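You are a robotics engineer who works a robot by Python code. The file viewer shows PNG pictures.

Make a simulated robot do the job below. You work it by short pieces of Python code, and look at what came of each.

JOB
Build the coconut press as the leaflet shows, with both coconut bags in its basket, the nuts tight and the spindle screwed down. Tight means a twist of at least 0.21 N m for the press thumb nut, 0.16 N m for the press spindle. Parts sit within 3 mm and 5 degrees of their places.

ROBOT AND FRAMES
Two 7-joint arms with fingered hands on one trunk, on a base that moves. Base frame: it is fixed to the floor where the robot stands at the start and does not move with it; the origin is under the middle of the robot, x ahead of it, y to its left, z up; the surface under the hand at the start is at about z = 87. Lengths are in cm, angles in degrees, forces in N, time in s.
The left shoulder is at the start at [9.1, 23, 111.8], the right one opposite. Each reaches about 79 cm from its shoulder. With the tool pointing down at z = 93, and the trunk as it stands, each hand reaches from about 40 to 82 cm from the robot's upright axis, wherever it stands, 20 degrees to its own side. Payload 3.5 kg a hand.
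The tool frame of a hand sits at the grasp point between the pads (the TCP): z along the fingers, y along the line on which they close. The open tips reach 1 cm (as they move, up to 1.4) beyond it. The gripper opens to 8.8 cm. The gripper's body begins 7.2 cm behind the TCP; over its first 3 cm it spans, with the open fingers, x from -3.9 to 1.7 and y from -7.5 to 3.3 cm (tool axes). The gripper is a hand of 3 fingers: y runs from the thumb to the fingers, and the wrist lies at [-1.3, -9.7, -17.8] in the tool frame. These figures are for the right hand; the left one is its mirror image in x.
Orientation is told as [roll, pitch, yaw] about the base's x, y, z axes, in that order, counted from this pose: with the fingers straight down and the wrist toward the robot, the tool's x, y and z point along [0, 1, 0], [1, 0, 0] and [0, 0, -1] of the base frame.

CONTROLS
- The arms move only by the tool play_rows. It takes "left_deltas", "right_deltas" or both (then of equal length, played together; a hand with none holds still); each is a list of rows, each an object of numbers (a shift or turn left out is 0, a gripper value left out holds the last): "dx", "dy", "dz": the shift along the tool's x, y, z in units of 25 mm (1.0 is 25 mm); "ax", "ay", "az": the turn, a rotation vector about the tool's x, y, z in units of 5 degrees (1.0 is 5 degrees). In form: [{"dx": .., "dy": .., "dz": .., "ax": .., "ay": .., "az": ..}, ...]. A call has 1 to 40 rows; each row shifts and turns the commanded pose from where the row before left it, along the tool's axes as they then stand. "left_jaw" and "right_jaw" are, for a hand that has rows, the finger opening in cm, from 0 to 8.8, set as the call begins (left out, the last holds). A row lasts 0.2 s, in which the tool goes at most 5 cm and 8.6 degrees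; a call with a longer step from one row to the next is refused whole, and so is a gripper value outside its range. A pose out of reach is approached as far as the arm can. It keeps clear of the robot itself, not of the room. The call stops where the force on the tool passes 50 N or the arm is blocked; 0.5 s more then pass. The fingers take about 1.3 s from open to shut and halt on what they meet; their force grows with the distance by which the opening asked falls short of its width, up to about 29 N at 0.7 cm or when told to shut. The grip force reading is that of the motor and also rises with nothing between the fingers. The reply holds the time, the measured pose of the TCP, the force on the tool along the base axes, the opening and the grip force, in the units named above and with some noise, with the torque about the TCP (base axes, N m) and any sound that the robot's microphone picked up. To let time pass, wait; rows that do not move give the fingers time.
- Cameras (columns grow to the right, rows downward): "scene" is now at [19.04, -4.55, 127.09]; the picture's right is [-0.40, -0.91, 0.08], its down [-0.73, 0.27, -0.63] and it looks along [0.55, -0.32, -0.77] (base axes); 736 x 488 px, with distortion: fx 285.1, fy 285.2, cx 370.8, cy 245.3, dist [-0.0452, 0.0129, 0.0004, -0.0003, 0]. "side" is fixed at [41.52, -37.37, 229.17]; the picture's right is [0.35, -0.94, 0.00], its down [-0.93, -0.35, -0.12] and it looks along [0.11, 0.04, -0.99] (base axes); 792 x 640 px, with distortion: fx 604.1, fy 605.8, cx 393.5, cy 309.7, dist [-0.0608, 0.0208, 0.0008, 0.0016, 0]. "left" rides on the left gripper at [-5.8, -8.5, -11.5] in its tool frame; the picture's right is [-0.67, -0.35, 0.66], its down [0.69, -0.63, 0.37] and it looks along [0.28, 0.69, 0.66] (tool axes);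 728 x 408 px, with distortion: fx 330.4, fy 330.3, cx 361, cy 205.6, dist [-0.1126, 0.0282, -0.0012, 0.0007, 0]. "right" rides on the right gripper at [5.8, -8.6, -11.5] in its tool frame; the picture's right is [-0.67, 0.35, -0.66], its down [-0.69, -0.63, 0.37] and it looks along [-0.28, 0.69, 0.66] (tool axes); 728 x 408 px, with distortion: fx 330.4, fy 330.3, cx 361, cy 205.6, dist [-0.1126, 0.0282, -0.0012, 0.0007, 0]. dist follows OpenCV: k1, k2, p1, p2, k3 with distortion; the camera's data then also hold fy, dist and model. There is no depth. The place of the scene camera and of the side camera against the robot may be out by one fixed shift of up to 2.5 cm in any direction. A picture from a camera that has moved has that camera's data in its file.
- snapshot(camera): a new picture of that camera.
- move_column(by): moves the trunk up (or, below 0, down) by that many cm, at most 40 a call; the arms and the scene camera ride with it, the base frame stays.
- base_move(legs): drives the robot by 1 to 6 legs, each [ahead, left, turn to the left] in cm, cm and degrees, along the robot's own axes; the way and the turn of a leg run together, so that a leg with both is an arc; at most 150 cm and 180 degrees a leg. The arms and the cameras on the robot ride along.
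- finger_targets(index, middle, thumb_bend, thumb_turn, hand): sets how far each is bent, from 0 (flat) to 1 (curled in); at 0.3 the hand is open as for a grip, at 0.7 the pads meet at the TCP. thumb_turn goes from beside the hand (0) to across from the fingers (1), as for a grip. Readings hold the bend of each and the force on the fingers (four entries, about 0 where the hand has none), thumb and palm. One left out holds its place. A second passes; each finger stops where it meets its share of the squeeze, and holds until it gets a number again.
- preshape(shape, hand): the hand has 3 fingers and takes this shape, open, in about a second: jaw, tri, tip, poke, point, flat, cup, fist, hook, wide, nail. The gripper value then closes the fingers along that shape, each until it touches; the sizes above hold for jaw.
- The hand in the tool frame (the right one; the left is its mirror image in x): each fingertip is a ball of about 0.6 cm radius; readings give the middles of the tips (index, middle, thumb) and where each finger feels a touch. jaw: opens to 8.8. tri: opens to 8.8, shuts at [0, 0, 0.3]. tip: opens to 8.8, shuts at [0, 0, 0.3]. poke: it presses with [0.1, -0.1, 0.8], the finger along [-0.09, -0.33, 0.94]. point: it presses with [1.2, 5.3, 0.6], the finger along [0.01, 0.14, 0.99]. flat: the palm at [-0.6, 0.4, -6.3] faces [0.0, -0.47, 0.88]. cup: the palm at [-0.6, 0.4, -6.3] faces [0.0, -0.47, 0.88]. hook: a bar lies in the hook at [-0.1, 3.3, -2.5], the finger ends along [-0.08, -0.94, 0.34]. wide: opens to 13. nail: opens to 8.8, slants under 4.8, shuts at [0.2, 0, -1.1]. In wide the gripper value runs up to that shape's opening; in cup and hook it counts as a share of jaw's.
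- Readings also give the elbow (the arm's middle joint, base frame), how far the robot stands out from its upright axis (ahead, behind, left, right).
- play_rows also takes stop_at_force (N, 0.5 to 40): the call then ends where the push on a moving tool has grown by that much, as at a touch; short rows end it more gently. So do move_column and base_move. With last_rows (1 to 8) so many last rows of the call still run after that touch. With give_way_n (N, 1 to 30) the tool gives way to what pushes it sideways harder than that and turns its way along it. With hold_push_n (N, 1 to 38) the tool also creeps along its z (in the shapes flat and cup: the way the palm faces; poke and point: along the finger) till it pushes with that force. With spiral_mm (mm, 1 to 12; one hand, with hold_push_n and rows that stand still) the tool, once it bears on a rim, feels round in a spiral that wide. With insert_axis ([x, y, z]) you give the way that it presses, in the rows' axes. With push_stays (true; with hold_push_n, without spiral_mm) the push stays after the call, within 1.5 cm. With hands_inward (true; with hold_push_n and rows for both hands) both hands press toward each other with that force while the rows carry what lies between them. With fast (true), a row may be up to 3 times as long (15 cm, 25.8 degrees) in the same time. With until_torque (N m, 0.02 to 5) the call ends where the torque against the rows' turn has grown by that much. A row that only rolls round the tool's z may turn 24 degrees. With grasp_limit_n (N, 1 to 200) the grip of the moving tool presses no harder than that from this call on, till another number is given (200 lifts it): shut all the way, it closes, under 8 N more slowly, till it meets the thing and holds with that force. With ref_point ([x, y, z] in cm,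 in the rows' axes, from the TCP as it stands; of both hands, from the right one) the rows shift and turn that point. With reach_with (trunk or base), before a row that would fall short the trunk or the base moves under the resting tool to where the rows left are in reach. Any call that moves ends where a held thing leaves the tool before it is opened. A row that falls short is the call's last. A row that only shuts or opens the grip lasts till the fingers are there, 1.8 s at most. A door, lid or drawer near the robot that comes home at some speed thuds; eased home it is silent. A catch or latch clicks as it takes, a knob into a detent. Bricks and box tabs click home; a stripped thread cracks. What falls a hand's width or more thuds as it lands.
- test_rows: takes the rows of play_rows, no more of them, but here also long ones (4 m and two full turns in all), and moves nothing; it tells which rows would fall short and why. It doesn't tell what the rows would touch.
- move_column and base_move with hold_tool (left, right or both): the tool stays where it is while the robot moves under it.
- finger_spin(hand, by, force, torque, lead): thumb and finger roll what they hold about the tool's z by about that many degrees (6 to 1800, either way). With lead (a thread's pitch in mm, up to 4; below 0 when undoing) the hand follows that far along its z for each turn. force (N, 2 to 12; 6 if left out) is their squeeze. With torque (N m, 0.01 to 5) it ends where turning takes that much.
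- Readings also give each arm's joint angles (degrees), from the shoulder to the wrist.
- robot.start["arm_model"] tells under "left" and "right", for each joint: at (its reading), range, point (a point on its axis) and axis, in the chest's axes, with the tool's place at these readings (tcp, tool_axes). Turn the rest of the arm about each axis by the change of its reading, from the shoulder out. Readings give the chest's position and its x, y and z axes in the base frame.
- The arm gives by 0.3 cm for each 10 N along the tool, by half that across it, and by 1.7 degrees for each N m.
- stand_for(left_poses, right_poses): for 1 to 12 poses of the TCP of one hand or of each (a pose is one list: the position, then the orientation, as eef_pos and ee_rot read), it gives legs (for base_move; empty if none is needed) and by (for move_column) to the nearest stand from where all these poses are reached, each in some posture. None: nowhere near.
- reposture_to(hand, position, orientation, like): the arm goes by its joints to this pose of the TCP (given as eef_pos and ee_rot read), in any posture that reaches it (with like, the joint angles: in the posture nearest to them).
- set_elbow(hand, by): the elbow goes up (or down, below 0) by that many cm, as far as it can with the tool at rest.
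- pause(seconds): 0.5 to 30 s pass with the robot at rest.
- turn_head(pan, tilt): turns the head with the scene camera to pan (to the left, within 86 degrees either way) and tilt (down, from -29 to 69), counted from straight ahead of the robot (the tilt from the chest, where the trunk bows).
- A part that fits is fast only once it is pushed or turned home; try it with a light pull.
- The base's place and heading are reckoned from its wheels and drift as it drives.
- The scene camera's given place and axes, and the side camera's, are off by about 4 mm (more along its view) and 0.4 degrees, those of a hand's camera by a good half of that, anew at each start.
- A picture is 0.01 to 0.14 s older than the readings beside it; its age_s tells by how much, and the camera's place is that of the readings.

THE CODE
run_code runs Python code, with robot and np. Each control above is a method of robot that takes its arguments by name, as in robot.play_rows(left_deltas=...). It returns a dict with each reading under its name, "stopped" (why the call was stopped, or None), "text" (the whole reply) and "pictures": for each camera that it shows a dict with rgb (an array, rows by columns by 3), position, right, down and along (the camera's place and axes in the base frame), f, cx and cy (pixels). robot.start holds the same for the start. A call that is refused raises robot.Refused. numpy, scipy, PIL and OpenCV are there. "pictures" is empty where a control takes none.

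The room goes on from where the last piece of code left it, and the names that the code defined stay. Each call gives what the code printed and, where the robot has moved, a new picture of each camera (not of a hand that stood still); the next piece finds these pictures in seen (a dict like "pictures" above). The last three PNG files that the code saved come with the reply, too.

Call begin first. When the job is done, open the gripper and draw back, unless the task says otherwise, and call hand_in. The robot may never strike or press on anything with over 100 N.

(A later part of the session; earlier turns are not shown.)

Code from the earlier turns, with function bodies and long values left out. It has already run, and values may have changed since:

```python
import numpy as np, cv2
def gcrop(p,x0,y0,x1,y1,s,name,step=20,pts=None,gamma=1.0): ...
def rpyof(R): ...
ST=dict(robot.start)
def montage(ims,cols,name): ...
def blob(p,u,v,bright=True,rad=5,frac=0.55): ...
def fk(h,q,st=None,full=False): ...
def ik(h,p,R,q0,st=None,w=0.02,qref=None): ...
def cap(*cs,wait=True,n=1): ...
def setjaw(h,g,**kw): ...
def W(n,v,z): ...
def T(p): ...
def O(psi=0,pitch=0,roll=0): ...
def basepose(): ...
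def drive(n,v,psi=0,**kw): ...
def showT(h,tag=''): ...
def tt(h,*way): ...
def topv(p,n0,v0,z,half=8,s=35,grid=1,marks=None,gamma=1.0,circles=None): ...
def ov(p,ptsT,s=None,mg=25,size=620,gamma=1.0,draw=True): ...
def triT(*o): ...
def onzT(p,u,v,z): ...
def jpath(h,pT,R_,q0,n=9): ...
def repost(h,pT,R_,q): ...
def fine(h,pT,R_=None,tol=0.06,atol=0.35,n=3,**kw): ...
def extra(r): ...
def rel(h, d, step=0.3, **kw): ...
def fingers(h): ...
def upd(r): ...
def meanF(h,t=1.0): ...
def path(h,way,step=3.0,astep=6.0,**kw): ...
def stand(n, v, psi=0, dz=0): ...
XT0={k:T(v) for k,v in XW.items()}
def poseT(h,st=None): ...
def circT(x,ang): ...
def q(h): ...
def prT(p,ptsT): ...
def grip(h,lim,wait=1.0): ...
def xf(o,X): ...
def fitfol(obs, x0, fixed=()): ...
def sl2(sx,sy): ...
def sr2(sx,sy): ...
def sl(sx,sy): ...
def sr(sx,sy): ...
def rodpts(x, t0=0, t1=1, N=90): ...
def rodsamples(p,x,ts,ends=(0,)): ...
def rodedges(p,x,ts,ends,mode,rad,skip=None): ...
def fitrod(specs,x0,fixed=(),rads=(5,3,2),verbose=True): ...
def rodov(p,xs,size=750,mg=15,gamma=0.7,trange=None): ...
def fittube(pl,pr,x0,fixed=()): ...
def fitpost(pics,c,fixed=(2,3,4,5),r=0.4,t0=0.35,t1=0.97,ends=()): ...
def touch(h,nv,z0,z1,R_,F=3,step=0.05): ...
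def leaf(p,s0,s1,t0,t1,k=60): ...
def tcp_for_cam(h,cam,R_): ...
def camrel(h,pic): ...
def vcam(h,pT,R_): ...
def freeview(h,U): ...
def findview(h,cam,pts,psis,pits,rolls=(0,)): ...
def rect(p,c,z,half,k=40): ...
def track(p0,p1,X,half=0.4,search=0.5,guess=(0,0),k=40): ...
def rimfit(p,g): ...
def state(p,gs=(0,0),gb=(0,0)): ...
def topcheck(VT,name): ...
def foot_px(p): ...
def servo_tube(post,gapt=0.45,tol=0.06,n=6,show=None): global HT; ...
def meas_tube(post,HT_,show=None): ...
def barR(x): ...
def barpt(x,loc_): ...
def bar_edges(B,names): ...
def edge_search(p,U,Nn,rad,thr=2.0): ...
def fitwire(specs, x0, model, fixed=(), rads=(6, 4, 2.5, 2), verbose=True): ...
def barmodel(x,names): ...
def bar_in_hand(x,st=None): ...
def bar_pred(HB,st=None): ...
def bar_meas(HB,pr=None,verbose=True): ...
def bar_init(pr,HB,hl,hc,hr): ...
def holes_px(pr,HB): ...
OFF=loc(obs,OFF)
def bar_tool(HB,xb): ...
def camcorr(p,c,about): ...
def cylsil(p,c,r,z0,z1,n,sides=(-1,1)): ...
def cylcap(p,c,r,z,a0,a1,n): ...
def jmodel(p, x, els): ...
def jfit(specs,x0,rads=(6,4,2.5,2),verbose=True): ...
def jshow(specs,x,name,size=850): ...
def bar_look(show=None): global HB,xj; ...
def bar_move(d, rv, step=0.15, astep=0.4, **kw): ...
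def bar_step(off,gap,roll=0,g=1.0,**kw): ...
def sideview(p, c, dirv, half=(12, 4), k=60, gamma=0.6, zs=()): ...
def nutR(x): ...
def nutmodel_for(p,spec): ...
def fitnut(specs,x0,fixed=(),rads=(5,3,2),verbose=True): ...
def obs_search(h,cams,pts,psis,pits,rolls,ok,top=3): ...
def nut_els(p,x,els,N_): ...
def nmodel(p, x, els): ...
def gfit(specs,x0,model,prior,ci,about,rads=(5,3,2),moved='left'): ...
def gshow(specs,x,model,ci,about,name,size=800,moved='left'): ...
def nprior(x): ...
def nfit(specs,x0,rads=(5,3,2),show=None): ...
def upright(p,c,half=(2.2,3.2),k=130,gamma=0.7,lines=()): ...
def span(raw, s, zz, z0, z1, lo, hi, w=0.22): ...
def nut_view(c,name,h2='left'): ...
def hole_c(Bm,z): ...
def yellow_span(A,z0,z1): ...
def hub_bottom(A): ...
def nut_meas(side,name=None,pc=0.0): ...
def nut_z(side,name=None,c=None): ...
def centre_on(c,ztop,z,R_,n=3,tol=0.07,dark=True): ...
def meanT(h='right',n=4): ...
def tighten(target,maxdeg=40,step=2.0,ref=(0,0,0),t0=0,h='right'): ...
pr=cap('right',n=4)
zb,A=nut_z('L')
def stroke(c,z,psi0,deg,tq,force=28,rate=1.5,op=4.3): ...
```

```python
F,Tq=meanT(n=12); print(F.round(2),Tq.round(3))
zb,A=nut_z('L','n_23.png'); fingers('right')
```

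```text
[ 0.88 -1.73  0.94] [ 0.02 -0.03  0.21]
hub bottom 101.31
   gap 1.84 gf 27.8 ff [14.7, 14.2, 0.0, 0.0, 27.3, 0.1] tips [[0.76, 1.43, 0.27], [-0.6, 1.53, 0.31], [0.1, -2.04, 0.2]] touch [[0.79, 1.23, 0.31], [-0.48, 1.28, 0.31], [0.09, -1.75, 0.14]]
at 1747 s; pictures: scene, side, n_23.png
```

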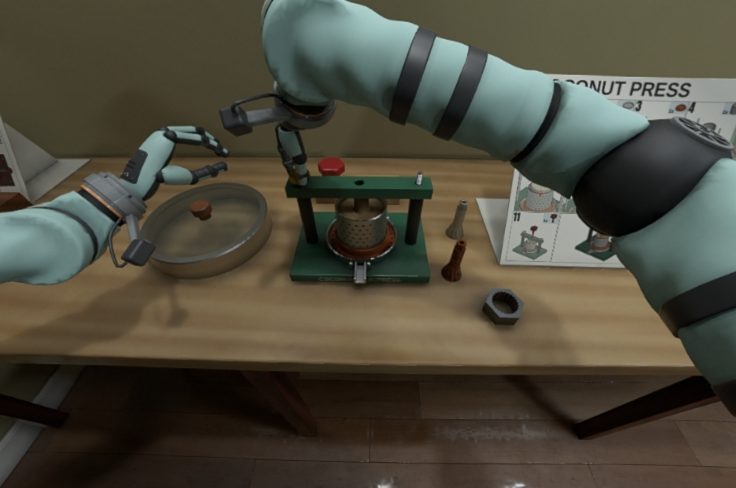

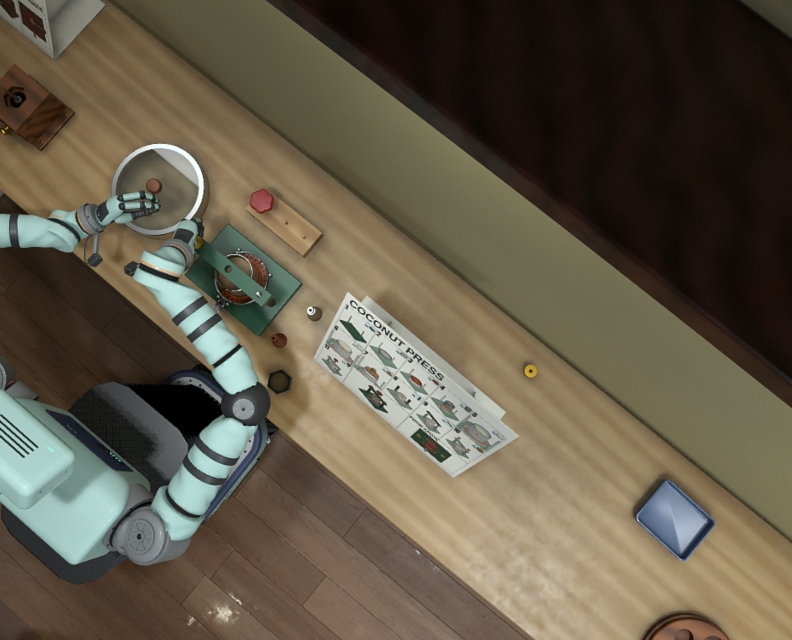

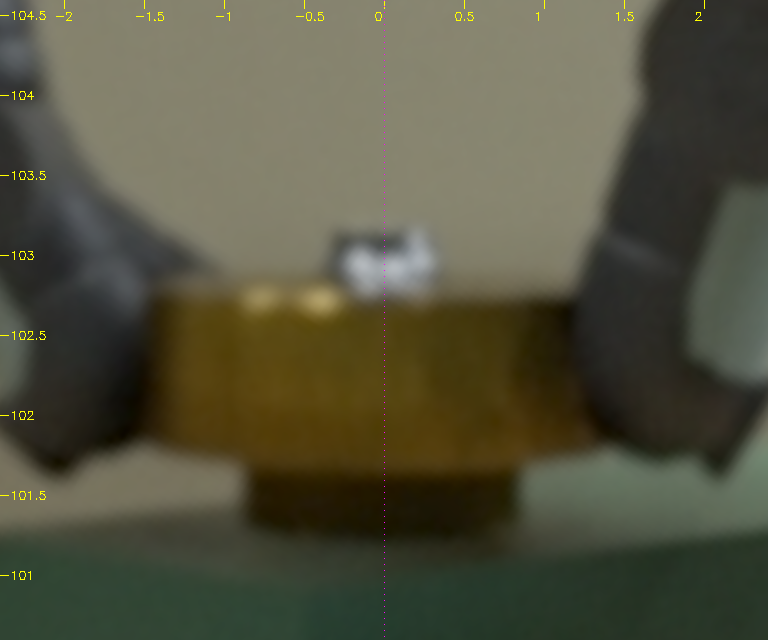

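```python
def tstep(deg,n=6,ref=(0,-0.2,0),h='right'):
    r=upd(robot.play_rows(**{h+'_deltas':[dict(az=deg/10)]*2},ref_point=list(ref)))
    ex=[l for l in r['text'].split('\n') if any(w in l.lower() for w in('sound','crack','click','thud','stopped'))]
    ts=[T(r[h+'_ft_torque'])[2]]; Fs=[]
    for i in range(n):
        f,t=meanF(h,0.5); ts.append(t[2]); Fs.append(f)
    print('+%.1f yaw %.1f'%(deg,rpyof(poseT(h)[1])[2]),np.round(ts,2),'mean %.3f'%np.mean(ts),'F',np.mean(Fs,0).round(1),ex); return np.mean(ts)
for k in range(6):
    m=tstep(2.0)
    if m>0.275: break
```

```text
+2.0 yaw 20.9 [0.26 0.27 0.3  0.31 0.29 0.3  0.26] mean 0.284 F [ 2.2 -1.4 -0.2] []
at 1751 s; pictures: scene, side
```

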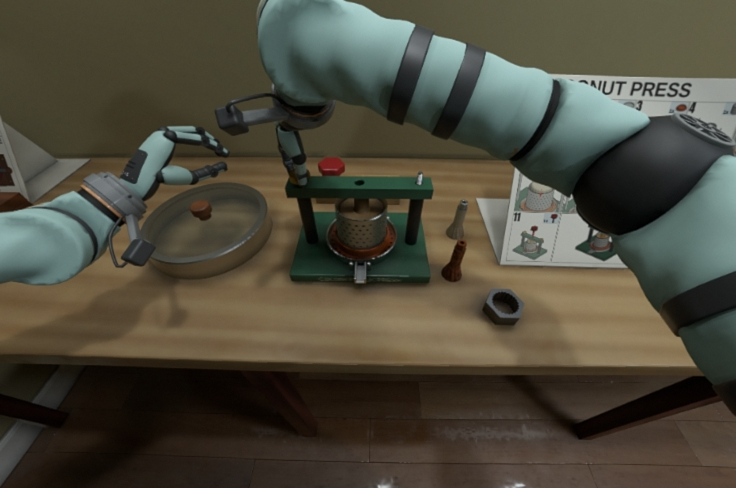

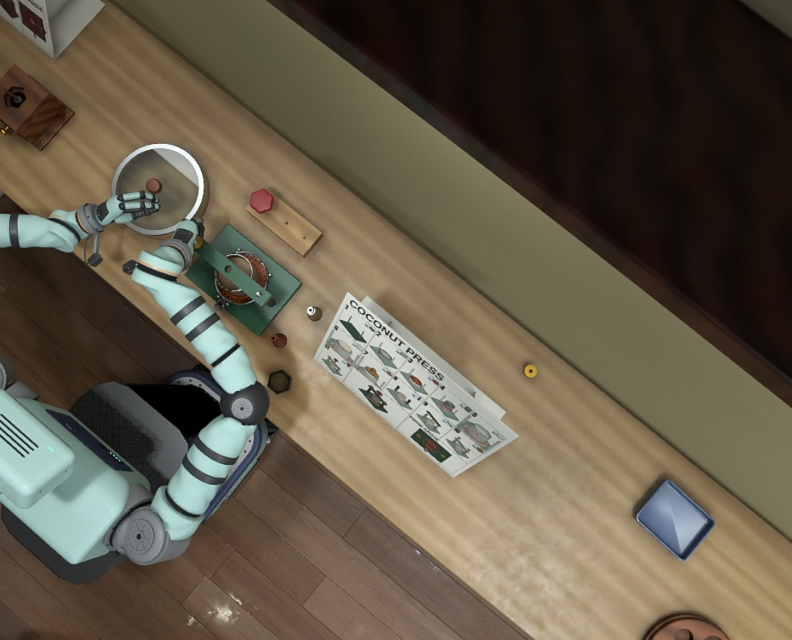

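```python
setjaw('right',4.6); upd(robot.pause(seconds=1.0)); fingers('right')
if max(ST['right_finger forces'])<0.8:
    rel('right',(0,0,7),step=0.6)
    path('right',[((46,8,113),O(20)),((39,-4,112),O(15))],step=2.5,astep=5)
    path('left',[((52,40,112),O(-30,-55,-10))],step=2,astep=4)
sd=cap('side',n=3)
for nm,u,v,z in [('nut2',530,371,88.5),('leafTR',517,436,113.3),('leafBR',453,476,87),('flapR',504,415,87),('leafTL',348,293,113.3),('leafBL',315,358,87),('flapL',367,296,87),('hex',280,382,89.5),('brown',278,339,94.6),('silver',311,311,94.6)]:
    X=onzT(sd,u,v,z); print(nm,X,xf(OFF,X).round(1))
print(XT0['brown'],XT0['silver'])
montage([gcrop(sd,420,330,600,510,5,None)],1,'n_24.png')
```

```text
gap 4.54 gf 0.2 ff [0.0, 0.0, 0.0, 0.0, 0.0, 0.0] tips [[0.81, 2.87, 0.34], [-0.65, 2.86, 0.39], [0.01, -2.99, 0.3]] touch None
 right T [ 53.94  23.8  109.73] rot [ 0.3  0.  20.4] F [-0.7  0.6 -0.5] Tq [0.01 0.   0.01] gap 4.54 gf 0.0 elb [ 33.  -6. 118.] stop None
 right T [ 38.88  -3.93 112.01] rot [-0.2 -0.2 15. ] F [ 0.5 -0.5 -0.6] Tq [-0.01  0.01  0.02] gap 4.54 gf 0.0 elb [ 18. -32. 120.] stop None
 left T [ 52.    40.   111.91] rot [ -9.8 -55.  -30.1] F [-0.1  0.4  0.5] Tq [-0.01  0.03  0.  ] gap 0.55 gf 0.0 elb [ 13.  68. 120.] stop None
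nut2 [ 73.31 -46.77  88.5 ] [ 72.8 -52.4  88.5]
leafTR [ 58.29 -48.02 113.3 ] [ 57.7 -52.5 113.3]
leafBR [ 43.52 -47.63  87.  ] [ 43. -51.  87.]
flapR [ 61.72 -48.4   87.  ] [ 61.1 -53.2  87. ]
leafTL [ 59.55  -6.25 113.3 ] [ 62.2 -11.  113.3]
leafBL [44.67 -5.91 87.  ] [47.4 -9.5 87. ]
flapL [63.58 -6.29 87.  ] [ 66.3 -11.3  87. ]
hex [35.56 -3.41 89.5 ] [38.5 -6.3 89.5]
brown [43.15  2.24 94.6 ] [46.5 -1.2 94.6]
silver [52.55  0.46 94.6 ] [55.8 -3.7 94.6]
[42.64  3.28 94.63] [52.64  0.8  94.58]
at 1762 s; pictures: scene, right, left, side, n_24.png
```

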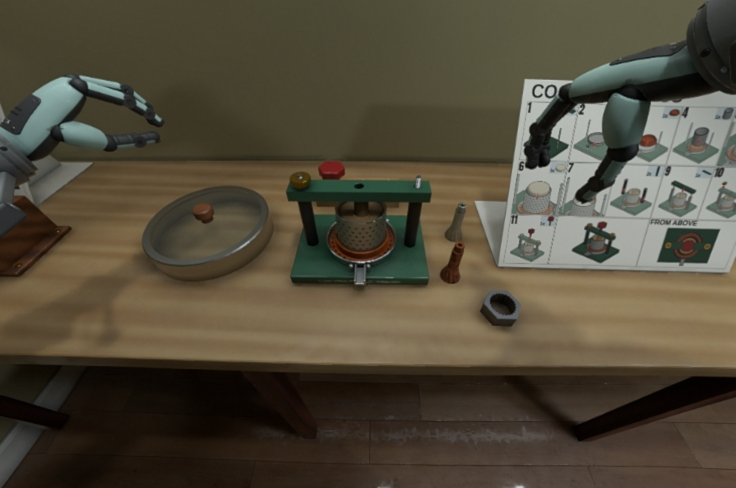

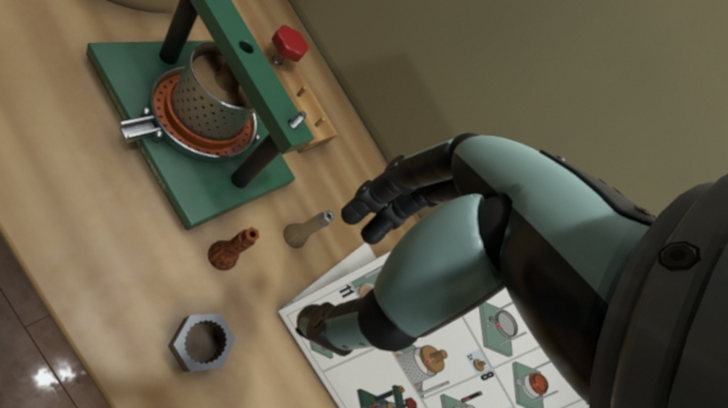

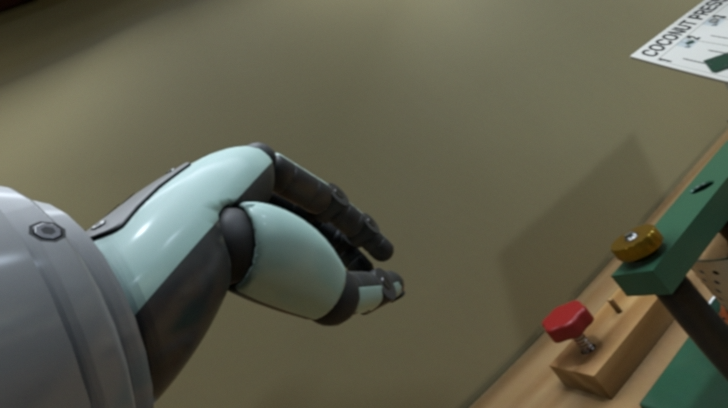

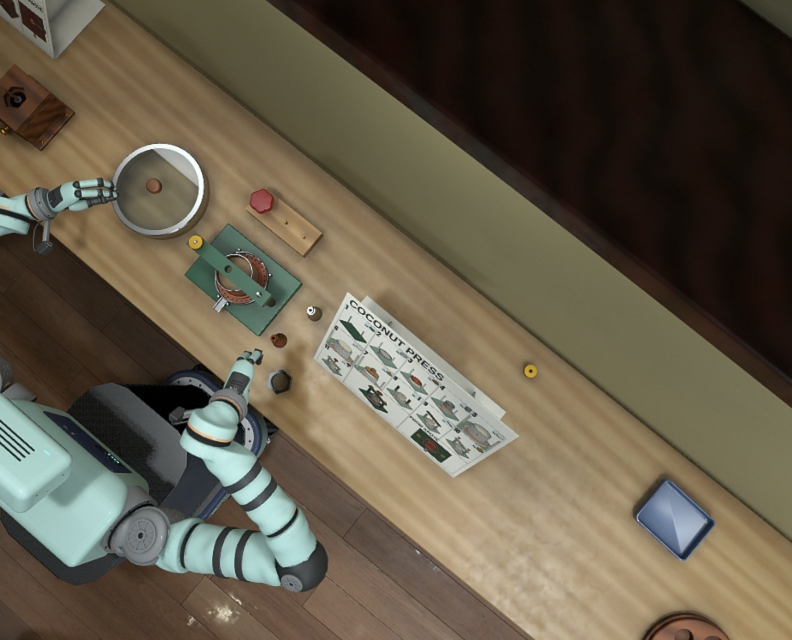

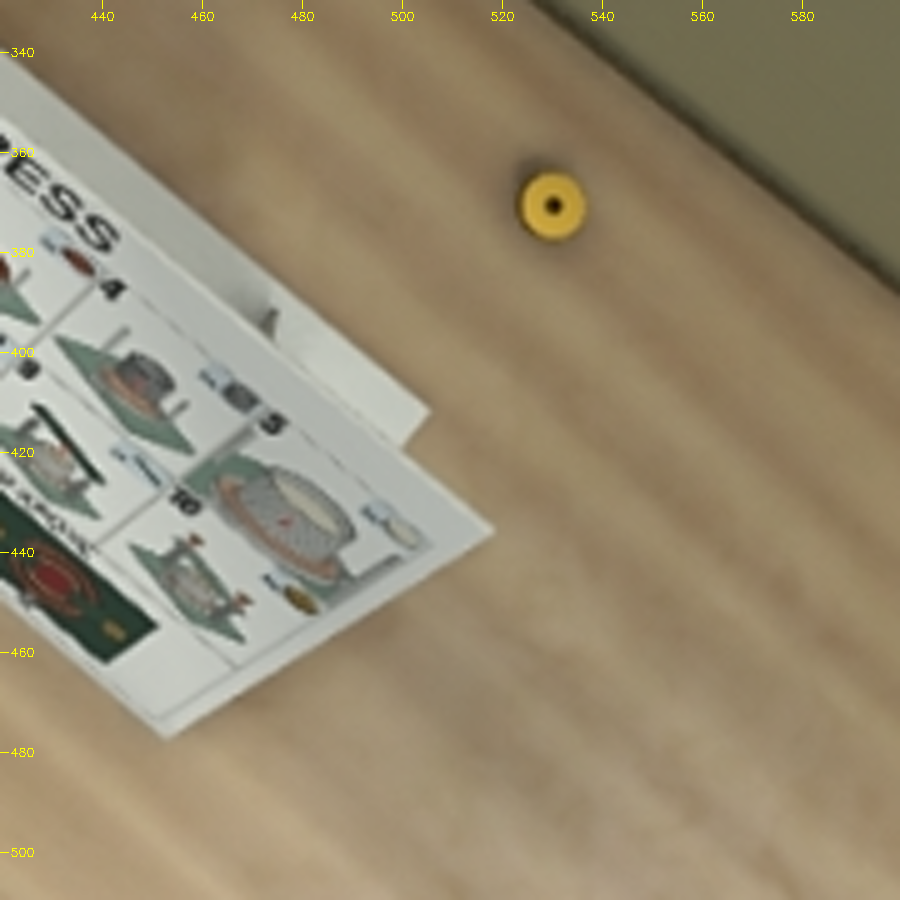

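```python
path('left',[((40,42,113),O(-15,-35,0))],step=2,astep=4); print(q('left'),ST['stands out'])
N2=np.array([72.8,-51.5,88.5]); corner=np.array([57.7,-52,113.3]); cornB=np.array([43,-50.5,87])
def segd(a,b,c,d):
    t=np.linspace(0,1,30)[:,None]; A=a+(b-a)*t; B=c+(d-c)*t; return np.min(np.linalg.norm(A[:,None]-B[None],axis=2))
for bn,bv,ps in [(-3,-58,-4),(-3,-58,15),(-3,-50,15),(-3,-65,15),(-3,-58,25),(-3,-45,0)]:
    st=stand(bn,bv,ps)
    for yw in (45,60):
        qq,e=ik('right',W(*N2),O(yw),[100,35,-50,70,110,-90,40],st); J=T(fk('right',qq,st,full=True)[2])
        print((bn,bv,ps),yw,qq.round(0),round(e,2),'elb',J[3].round(0),'wr',J[5].round(0),'fore-leaf',round(segd(J[3],J[5],corner,cornB),1),'upper',round(segd(J[1],J[3],corner,cornB),1))
print(onzT(sd,560,357,87),onzT(sd,540,341,87),xf(OFF,onzT(sd,560,357,87)),xf(OFF,onzT(sd,540,341,87)))
```

```text
>> left hand out of reach, approached as far as the arm can: row 7 (row 7: joint 2, 4, 5 at its end (1 is at the shoulder); short by 0.5 cm and 1.0 degrees)
 left T [ 42.04  41.76 112.77] rot [ -2.3 -38.1 -17.4] F [ 0.2 -0.2  0.4] Tq [-0.01 -0.01  0.01] gap 0.55 gf 0.0 elb [  0.  60. 132.] stop None
[ 46. 147. -31. 144. 165.  16. -34.] [50.0, 26.3, 50.2, 54.1]
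(-3, -58, -4) 45 [102.   1. -80.  11. 122. -51. -11.] 6.12 elb [ 33. -71. 108.] wr [ 60. -61. 106.] fore-leaf 11.1 upper 27.7
(-3, -58, -4) 60 [102.   3. -79.  11. 133. -56. -30.] 7.45 elb [ 33. -72. 108.] wr [ 61. -63. 106.] fore-leaf 12.6 upper 28.2
(-3, -58, 15) 45 [ 89.  28. -55.  33.  96. -64.   5.] 0.0 elb [ 42. -73. 107.] wr [ 67. -59. 106.] fore-leaf 12.4 upper 24.5
(-3, -58, 15) 60 [ 94.  22. -55.  11. 115. -69. -26.] 0.55 elb [ 41. -69. 108.] wr [ 68. -61. 106.] fore-leaf 12.6 upper 21.5
(-3, -50, 15) 45 [ 81.  41. -50.  48.  97. -67.   6.] 0.0 elb [ 42. -73. 105.] wr [ 67. -59. 106.] fore-leaf 12.5 upper 24.2
(-3, -50, 15) 60 [ 84.  36. -44.  34. 107. -75. -18.] 0.0 elb [ 42. -70. 106.] wr [ 69. -61. 106.] fore-leaf 13.3 upper 21.6
(-3, -65, 15) 45 [ 98.  14. -69.  11. 111. -57.  -3.] 1.36 elb [ 40. -72. 109.] wr [ 65. -60. 106.] fore-leaf 11.9 upper 24.8
(-3, -65, 15) 60 [ 97.  16. -71.  11. 125. -61. -22.] 2.59 elb [ 40. -73. 108.] wr [ 66. -62. 106.] fore-leaf 13.5 upper 25.3
(-3, -58, 25) 45 [ 77.  50. -51.  59.  92. -66.  20.] 0.0 elb [ 45. -78. 105.] wr [ 67. -59. 106.] fore-leaf 13.3 upper 27.6
(-3, -58, 25) 60 [ 77.  46. -44.  49. 103. -72.  -4.] 0.0 elb [ 45. -76. 105.] wr [ 69. -61. 106.] fore-leaf 15.1 upper 25.9
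(-3, -45, 0) 45 [ 97.  16. -68.  11. 122. -62. -21.] 1.84 elb [ 36. -64. 108.] wr [ 65. -59. 106.] fore-leaf 9.2 upper 20.5
(-3, -45, 0) 60 [ 97.  17. -70.  11. 135. -68. -37.] 3.49 elb [ 36. -64. 109.] wr [ 65. -61. 106.] fore-leaf 10.4 upper 20.9
[ 80.52 -50.6   87.  ] [ 80.58 -44.66  87.  ] [ 79.69 -56.81  87.  ] [ 80.21 -50.9   87.  ]
at 1764 s; pictures: scene, left, side
```

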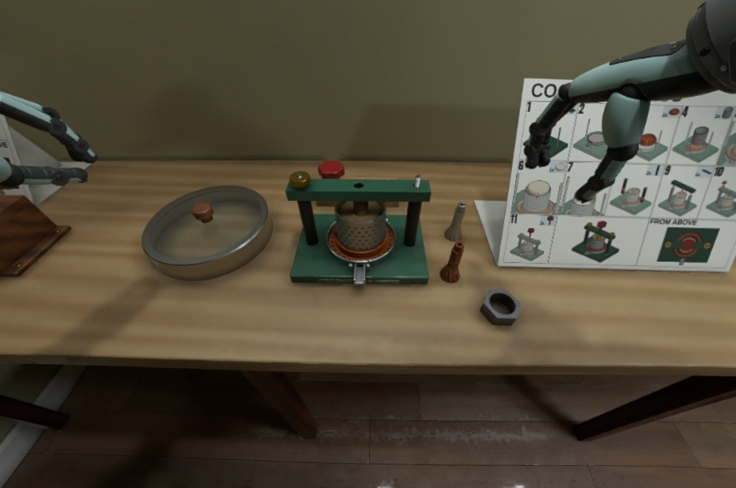

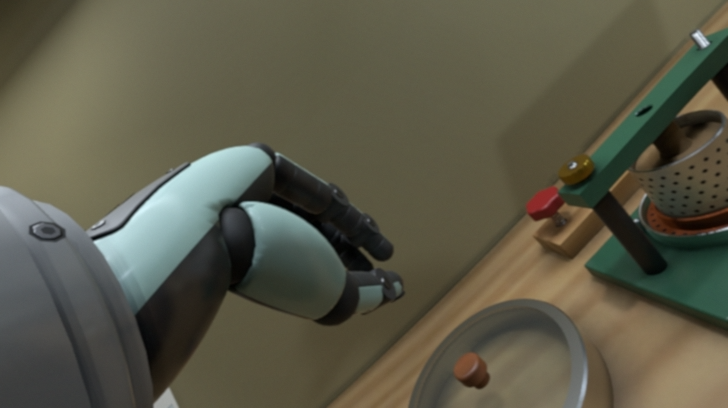

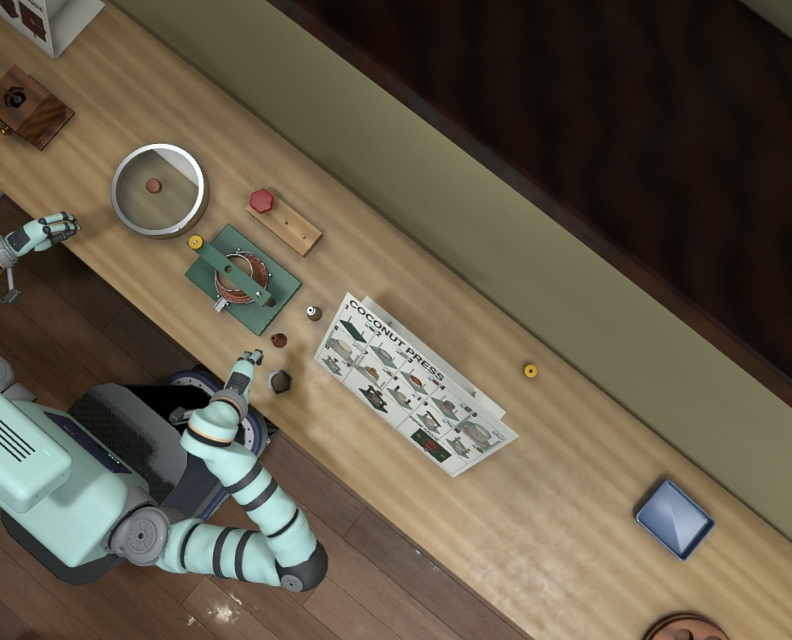

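```python
sc=cap('scene',n=2)
print('legs',onzT(sc,310,436,0),onzT(sc,580,438,0))
print('base corner',xf(OFF,onzT(sd,268,432,20)),xf(OFF,onzT(sd,215,375,20)),xf(OFF,onzT(sd,190,371,20)),xf(OFF,onzT(sd,255,470,20)),basepose())
qb=jpath('left',(38,41,113),O(-10),[146,106,-96,134,128,-94,80])
```

```text
legs [38.52 36.85  0.  ] [ 30.69 -65.56   0.  ]
base corner [15.1  -1.98 20.  ] [20.49 24.35 20.  ] [16.68 32.38 20.  ] [ 2.22 -5.62 20.  ] (np.float64(-4.240137781577507), np.float64(17.090667968023922), -3.5)
[ 46.4 146.7 -31.5 144.  164.9  16.5 -34.6] [144.55 104.76 -96.9  131.56 126.76 -92.47  78.23] 0.0
0.0 [ 41.82  41.92 113.08] [ -2. -38. -17.] elb [  0.  60. 132.]
0.12 [ 40.13  40.44 113.98] [-14. -36. -17.] elb [ -1.  63. 129.]
0.25 [ 38.33  39.07 114.07] [-22. -32. -19.] elb [ -0.  65. 126.]
0.38 [ 36.69  37.94 113.5 ] [-26. -26. -22.] elb [  1.  67. 123.]
0.5 [ 35.47  37.24 112.53] [-27. -18. -25.] elb [  3.  68. 121.]
0.62 [ 34.91  37.12 111.5 ] [-25. -10. -26.] elb [  6.  69. 120.]
0.75 [ 35.17  37.7  110.85] [-20.  -3. -25.] elb [  9.  69. 120.]
0.88 [ 36.28  39.03 111.15] [-11.   1. -19.] elb [ 11.  68. 121.]
1.0 [ 38.  41. 113.] [  0.  -0. -10.] elb [ 13.  67. 123.]
at 1765 s; pictures: scene, side
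```

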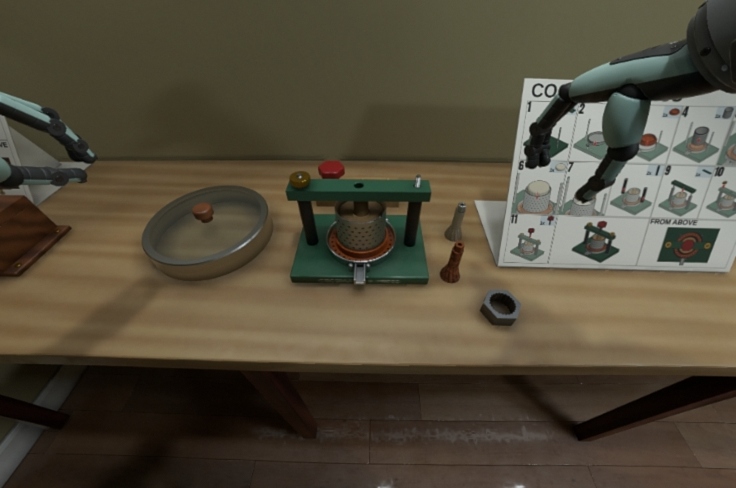

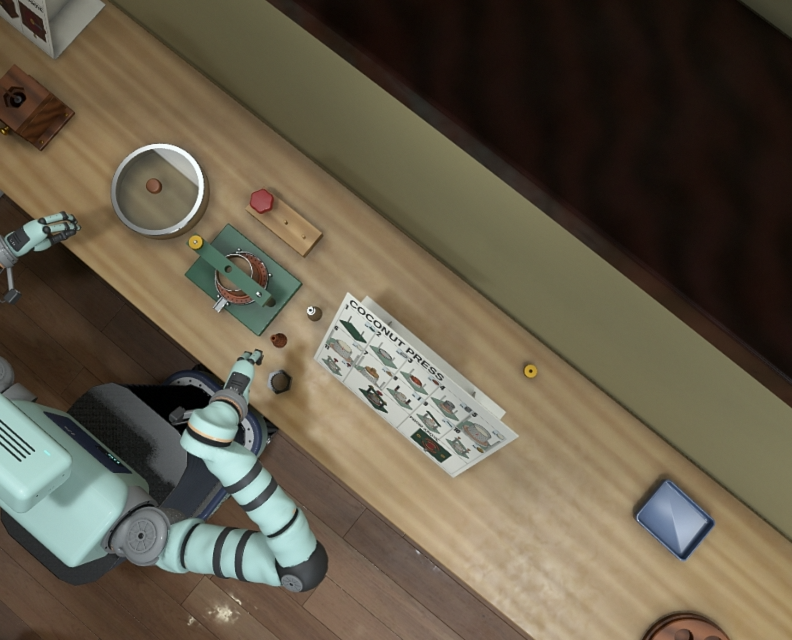

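```python
repost('left',(38,41,113),O(-10),qb)
drive(-7,-52,-3.5)
path('right',[((32,-92,112),O(5))],step=2.5,astep=5); print(q('right'))
drive(-5.5,-52,25,stop_at_force=12)
upd(robot.turn_head(pan=-28,tilt=30)); showT('right'); showT('left')
```

```text
left T [ 37.94  41.02 113.05] rot [ -0.   -0.2 -10.1] F [-0.1 -0.3  0.1] Tq [0.01 0.01 0.02] gap 0.55 gf 0.0 elb [ 13.  67. 123.] stop None
[131.6, 105.4, -82.3, 132.1, 128.1, -94.2, 79.1]
base [ -7.57 -50.24  -5.3 ] stop None out [50.0, 26.2, 58.2, 53.9]
 right T [ 32.06 -92.09 112.07] rot [-0.1 -0.1  4.9] F [ 0.3 -0.2  0.1] Tq [ 0.02 -0.02  0.02] gap 4.54 gf 0.0 elb [  -4. -102.  123.] stop None
[ 76. 119. -42. 117. 133. -78.  40.]
base [ -5.64 -51.37  24.9 ] stop None out [48.9, 26.1, 58.0, 58.7]
 right T [ 49.92 -67.36 112.17] rot [ 0.   0.  35.2] F [ 0.1 -0.1 -0.3] Tq [-0.04 -0.    0.  ] gap 4.54 gf 0.1 elb [ 24. -94. 123.] stop None
 left T [ 20.18 -10.33 112.98] rot [ 0.  -0.2 18.5] F [-0.1  0.4  0.2] Tq [ 0.01 -0.01  0.05] gap 0.55 gf 0.1 elb [-14.   1. 123.] stop None
at 1781 s; pictures: scene, right, left, side
```

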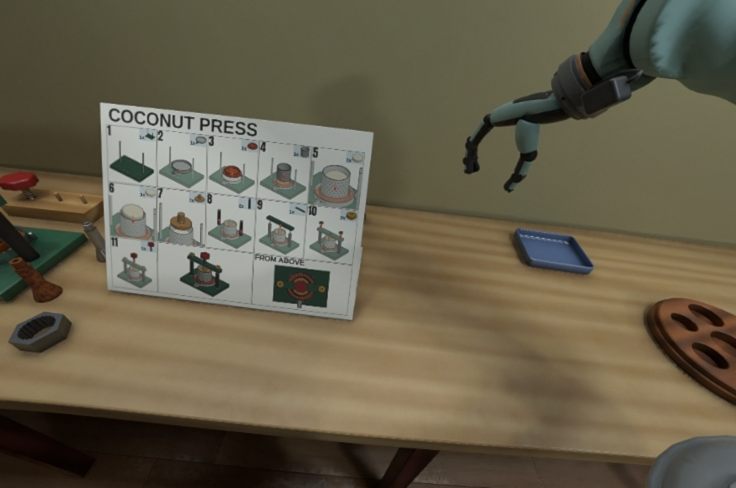

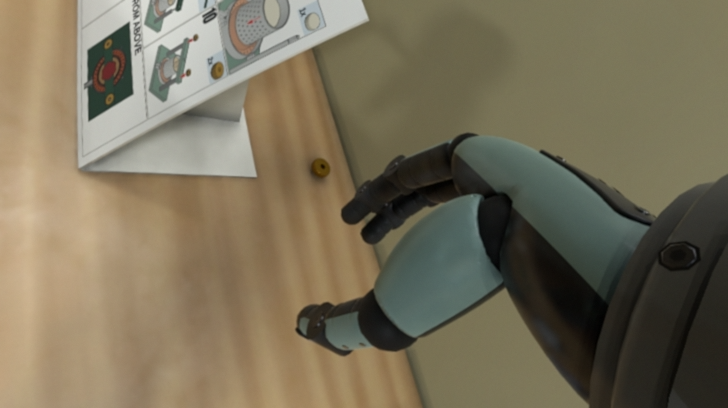

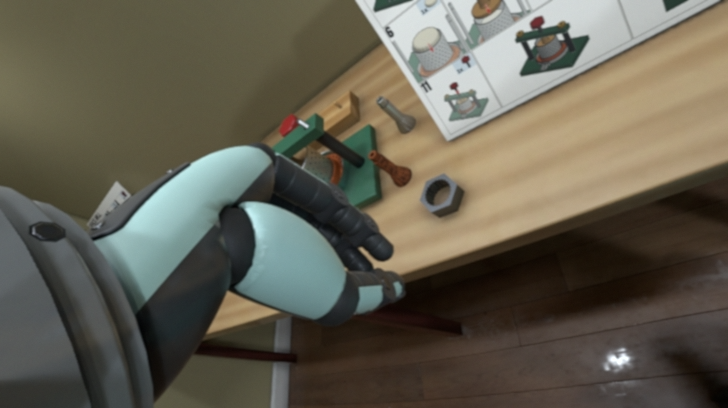

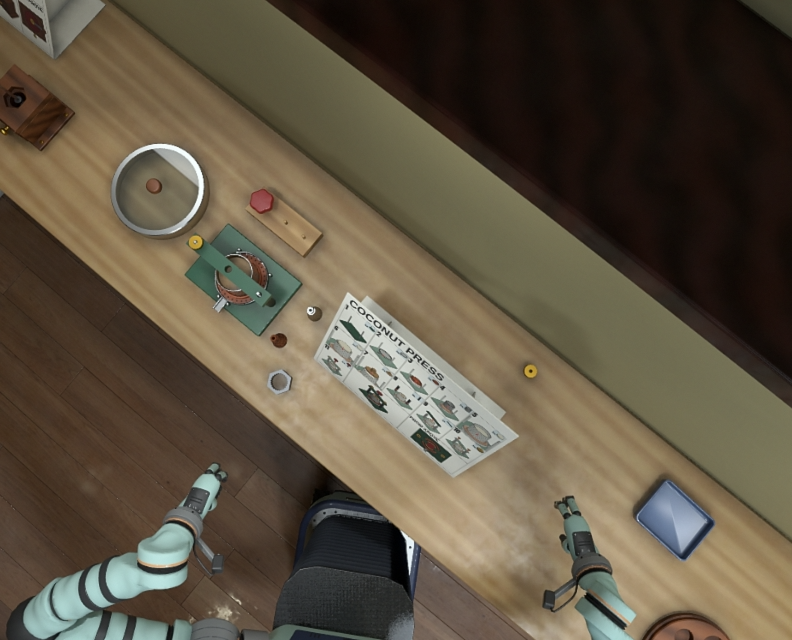

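```python
pr,sc=cap('right','scene',n=3)
N2=onzT(pr,322.5,166.3,88.52); print('nut',N2)
print('wall',onzT(pr,313,55,87),onzT(pr,350,172,87),onzT(pr,420,400,87))
corner,e=triT((pr,368,20),(sc,373,131.5)); print('corner',corner,e); cornB=onzT(pr,79,168,87); print(cornB,'flap',onzT(pr,256,177,87))
print('tray',[onzT(sc,u,v,89).round(0) for u,v in[(514,229),(527,260),(594,268)]])
way=[((62,-68,100),O(45)),((N2[0]-2,N2[1]-9,94),O(48)),((N2[0],N2[1],92),O(48)),((N2[0],N2[1],88.3),O(48))]
print(tt('right',*way))
qq=q('right')
for a,R_ in way:
    qq,e=ik('right',W(*a),R_,qq); J=T(fk('right',qq,full=True)[2]); cam=T(vcam('right',a,R_)['position'])
    print(np.round(a,1),qq.round(0),round(e,2),'elb',J[3].round(0),'wr',J[5].round(0),'fore-leaf',round(segd(J[3],J[5],corner,cornB),1),'cam',cam.round(0),round(segd(cam,cam,corner,cornB),1))
```

```text
nut [ 73.38 -51.75  88.52]
wall [ 82.49 -27.45  87.  ] [ 80.52 -52.36  87.  ] [ 77.03 -89.87  87.  ]
corner [ 58.37 -51.88 113.52] [0.04, 0.04]
[ 43.55 -49.8   87.  ] flap [ 62.63 -52.13  87.  ]
tray [array([ 70., -90.,  89.]), array([ 59., -88.,  89.]), array([  57., -104.,   89.])]
every row is in reach
[ 62 -68 100] [ 64.  99. -48.  94. 124. -64.  10.] 0.0 elb [ 32. -92. 116.] wr [ 56. -76. 118.] fore-leaf 24.3 cam [ 52. -70. 111.] 18.9
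[ 71.4 -60.8  94. ] [ 74.  72. -53.  64. 116. -68.   1.] 0.0 elb [ 40. -82. 110.] wr [ 66. -69. 112.] fore-leaf 18.6 cam [ 61. -63. 105.] 13.5
[ 73.4 -51.8  92. ] [ 82.  57. -57.  51. 110. -66.   3.] 0.0 elb [ 43. -74. 109.] wr [ 68. -60. 110.] fore-leaf 12.2 cam [ 63. -54. 103.] 9.8
[ 73.4 -51.8  88.3] [ 78.  55. -57.  50. 108. -62.   0.] 0.0 elb [ 43. -74. 107.] wr [ 68. -60. 106.] fore-leaf 13.2 cam [ 63. -54. 100.] 11.6
at 1781 s; pictures: scene, side
```

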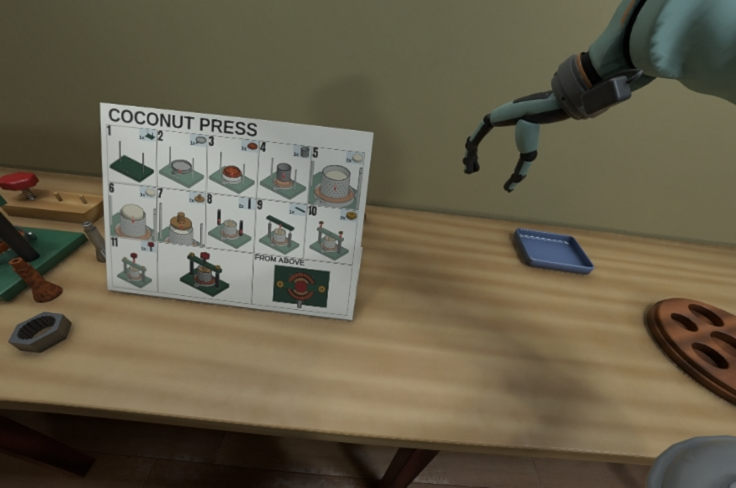

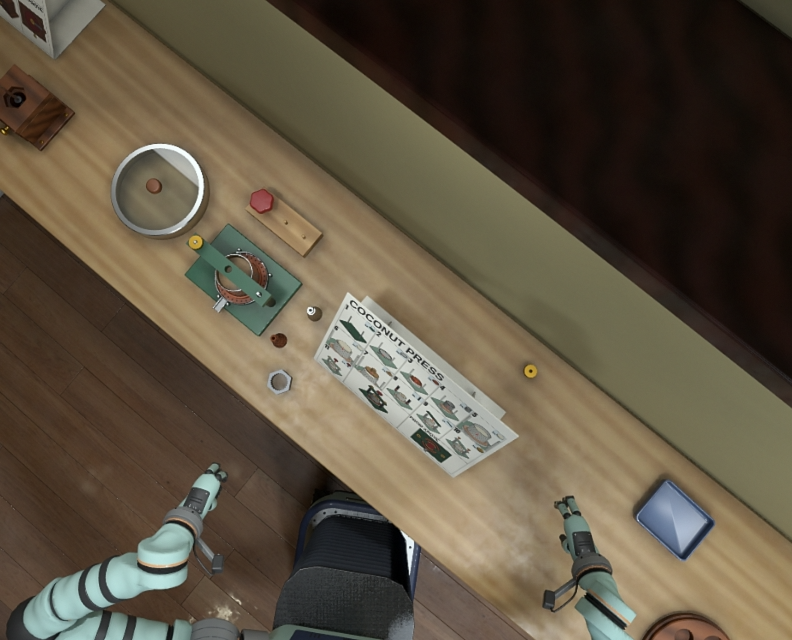

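```python
setjaw('right',4.3)
path('right',[((62,-68,100),O(50)),((N2[0]-3,N2[1]-9,93.5),O(55))],step=2,astep=4)
pA=cap('right',n=3)
r=path('right',[((N2[0]-0.5,N2[1]-1,91.2),O(55))],step=0.6,astep=4,stop_at_force=6)
pB=cap('right',n=4); print(q('right'))
montage([ov(p_,circT([*N2,1.5],np.linspace(0,6.28,30)),size=700,mg=30,draw=False,gamma=0.7) for p_ in (pA,pB)],2,'n_25.png')
```

```text
right T [ 70.37 -60.84  93.43] rot [ 0.2  0.1 54.8] F [-0.6  0.   0. ] Tq [-0.02  0.    0.04] gap 4.27 gf 0.0 elb [ 40. -83. 110.] stop None
 right T [ 72.81 -52.52  91.19] rot [-0.  -0.2 55. ] F [-0.3  0.1 -0.3] Tq [-0.03  0.   -0.01] gap 4.27 gf 0.1 elb [ 43. -75. 109.] stop None
[ 80.  58. -57.  51. 116. -68.  -7.]
at 1790 s; pictures: scene, right, side, n_25.png
```

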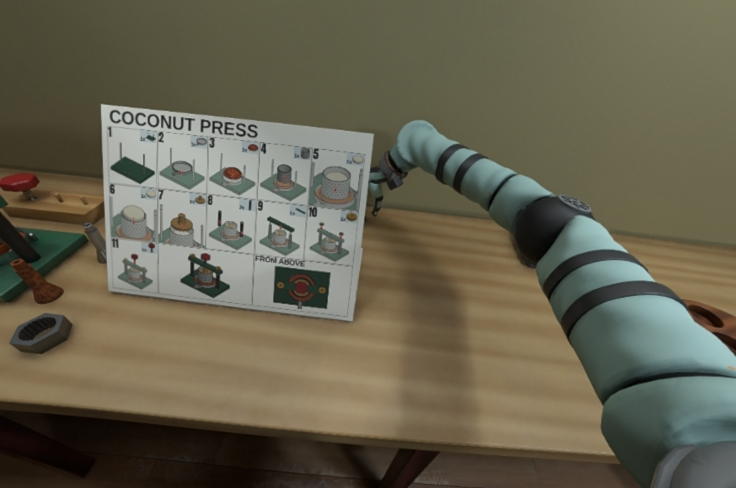

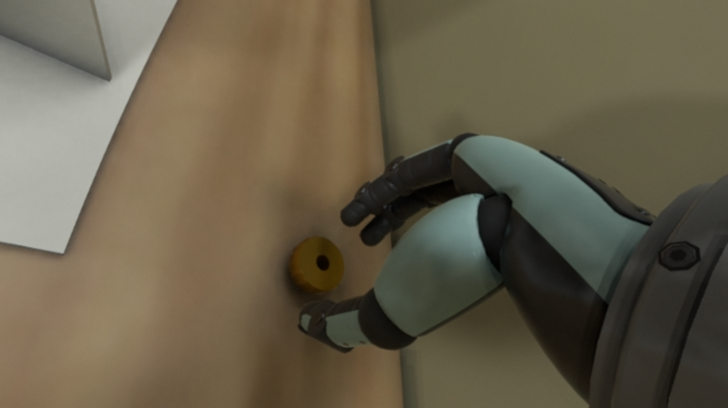

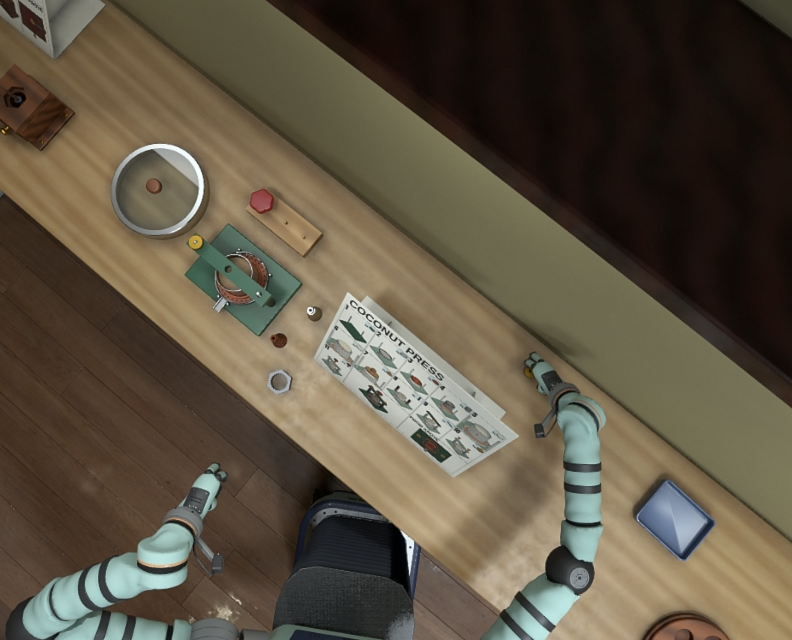

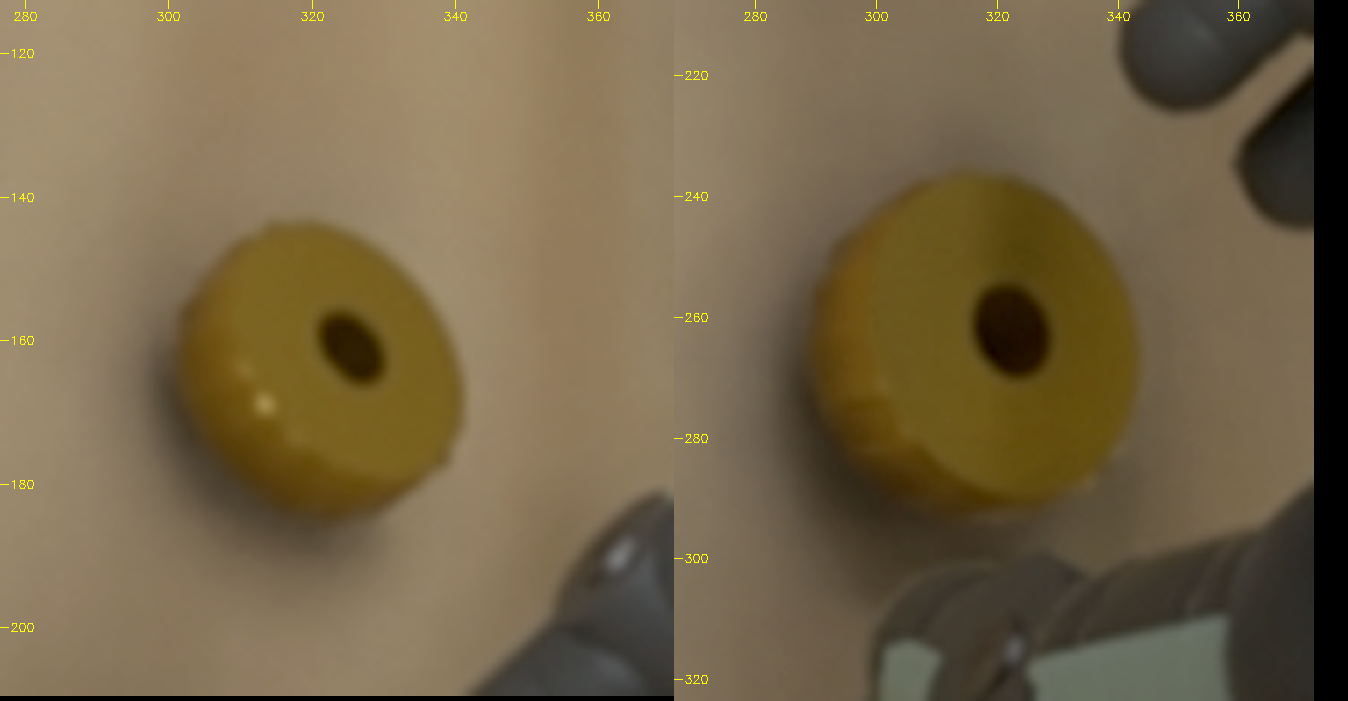

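```python
print(triT((pA,325.5,161),(pB,322.4,262.2)),onzT(pB,322.4,262.2,88.52))
x=fitnut([(pB,[('top',-60,80),('top',280,300),('hole',0,359),('bot',120,200)])],[*onzT(pB,322.4,262.2,88.52),0,0],fixed=(3,4),rads=(3,2,2))
N2=onzT(pB,322.4,262.2,88.52)
fine('right',(N2[0],N2[1],89.9),O(55),step=0.4,tol=0.1,stop_at_force=6)
fine('right',(N2[0],N2[1],88.35),O(55),step=0.2,tol=0.1,n=2,stop_at_force=5)
pE=cap('right',n=3); u=blob(pE,*prT(pE,[N2])[0],bright=False,rad=11); c=onzT(pE,*u,88.52); d=c-poseT('right')[0]; print(u,c,d)
x=fitnut([(pE,[('top',-35,200),('hole',0,359),('bot',115,185)])],[*c,0,0],fixed=(3,4),rads=(3,2,2)); print(x[:3]-poseT('right')[0]); fingers('right')
```

```text
(array([ 73.56, -51.51,  88.32]), [0.02, 0.02]) [ 73.44 -51.57  88.52]
wire [ 73.6 -51.5  88.3   0.    0. ] [50] med 0.19
 right T [ 73.38 -51.42  89.8 ] rot [ 0.1  0.1 55.1] F [-0.4  0.3  0.3] Tq [-0.01  0.01  0.  ] gap 4.27 gf 0.0 elb [ 43. -73. 108.] stop None
 right T [ 73.53 -51.51  88.36] rot [ 0.3  0.2 54.9] F [0.3 0.3 0.5] Tq [-0.    0.04 -0.01] gap 4.27 gf 0.1 elb [ 43. -73. 107.] stop None
(np.float64(347.79925210113436), np.float64(269.0058892607984)) [ 73.53 -51.76  88.52] [ 0.05 -0.21  0.14]
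wire [ 73.43 -51.79  88.65   0.     0.  ] [54] med 0.22
[-0.05 -0.25  0.27]
   gap 4.27 gf 0.0 ff [0.1, 0.1, 0.0, 0.0, 0.0, 0.0] tips [[0.77, 2.78, 0.43], [-0.8, 2.8, 0.52], [-0.07, -2.81, 0.22]] touch None
at 1798 s; pictures: scene, right, side
```

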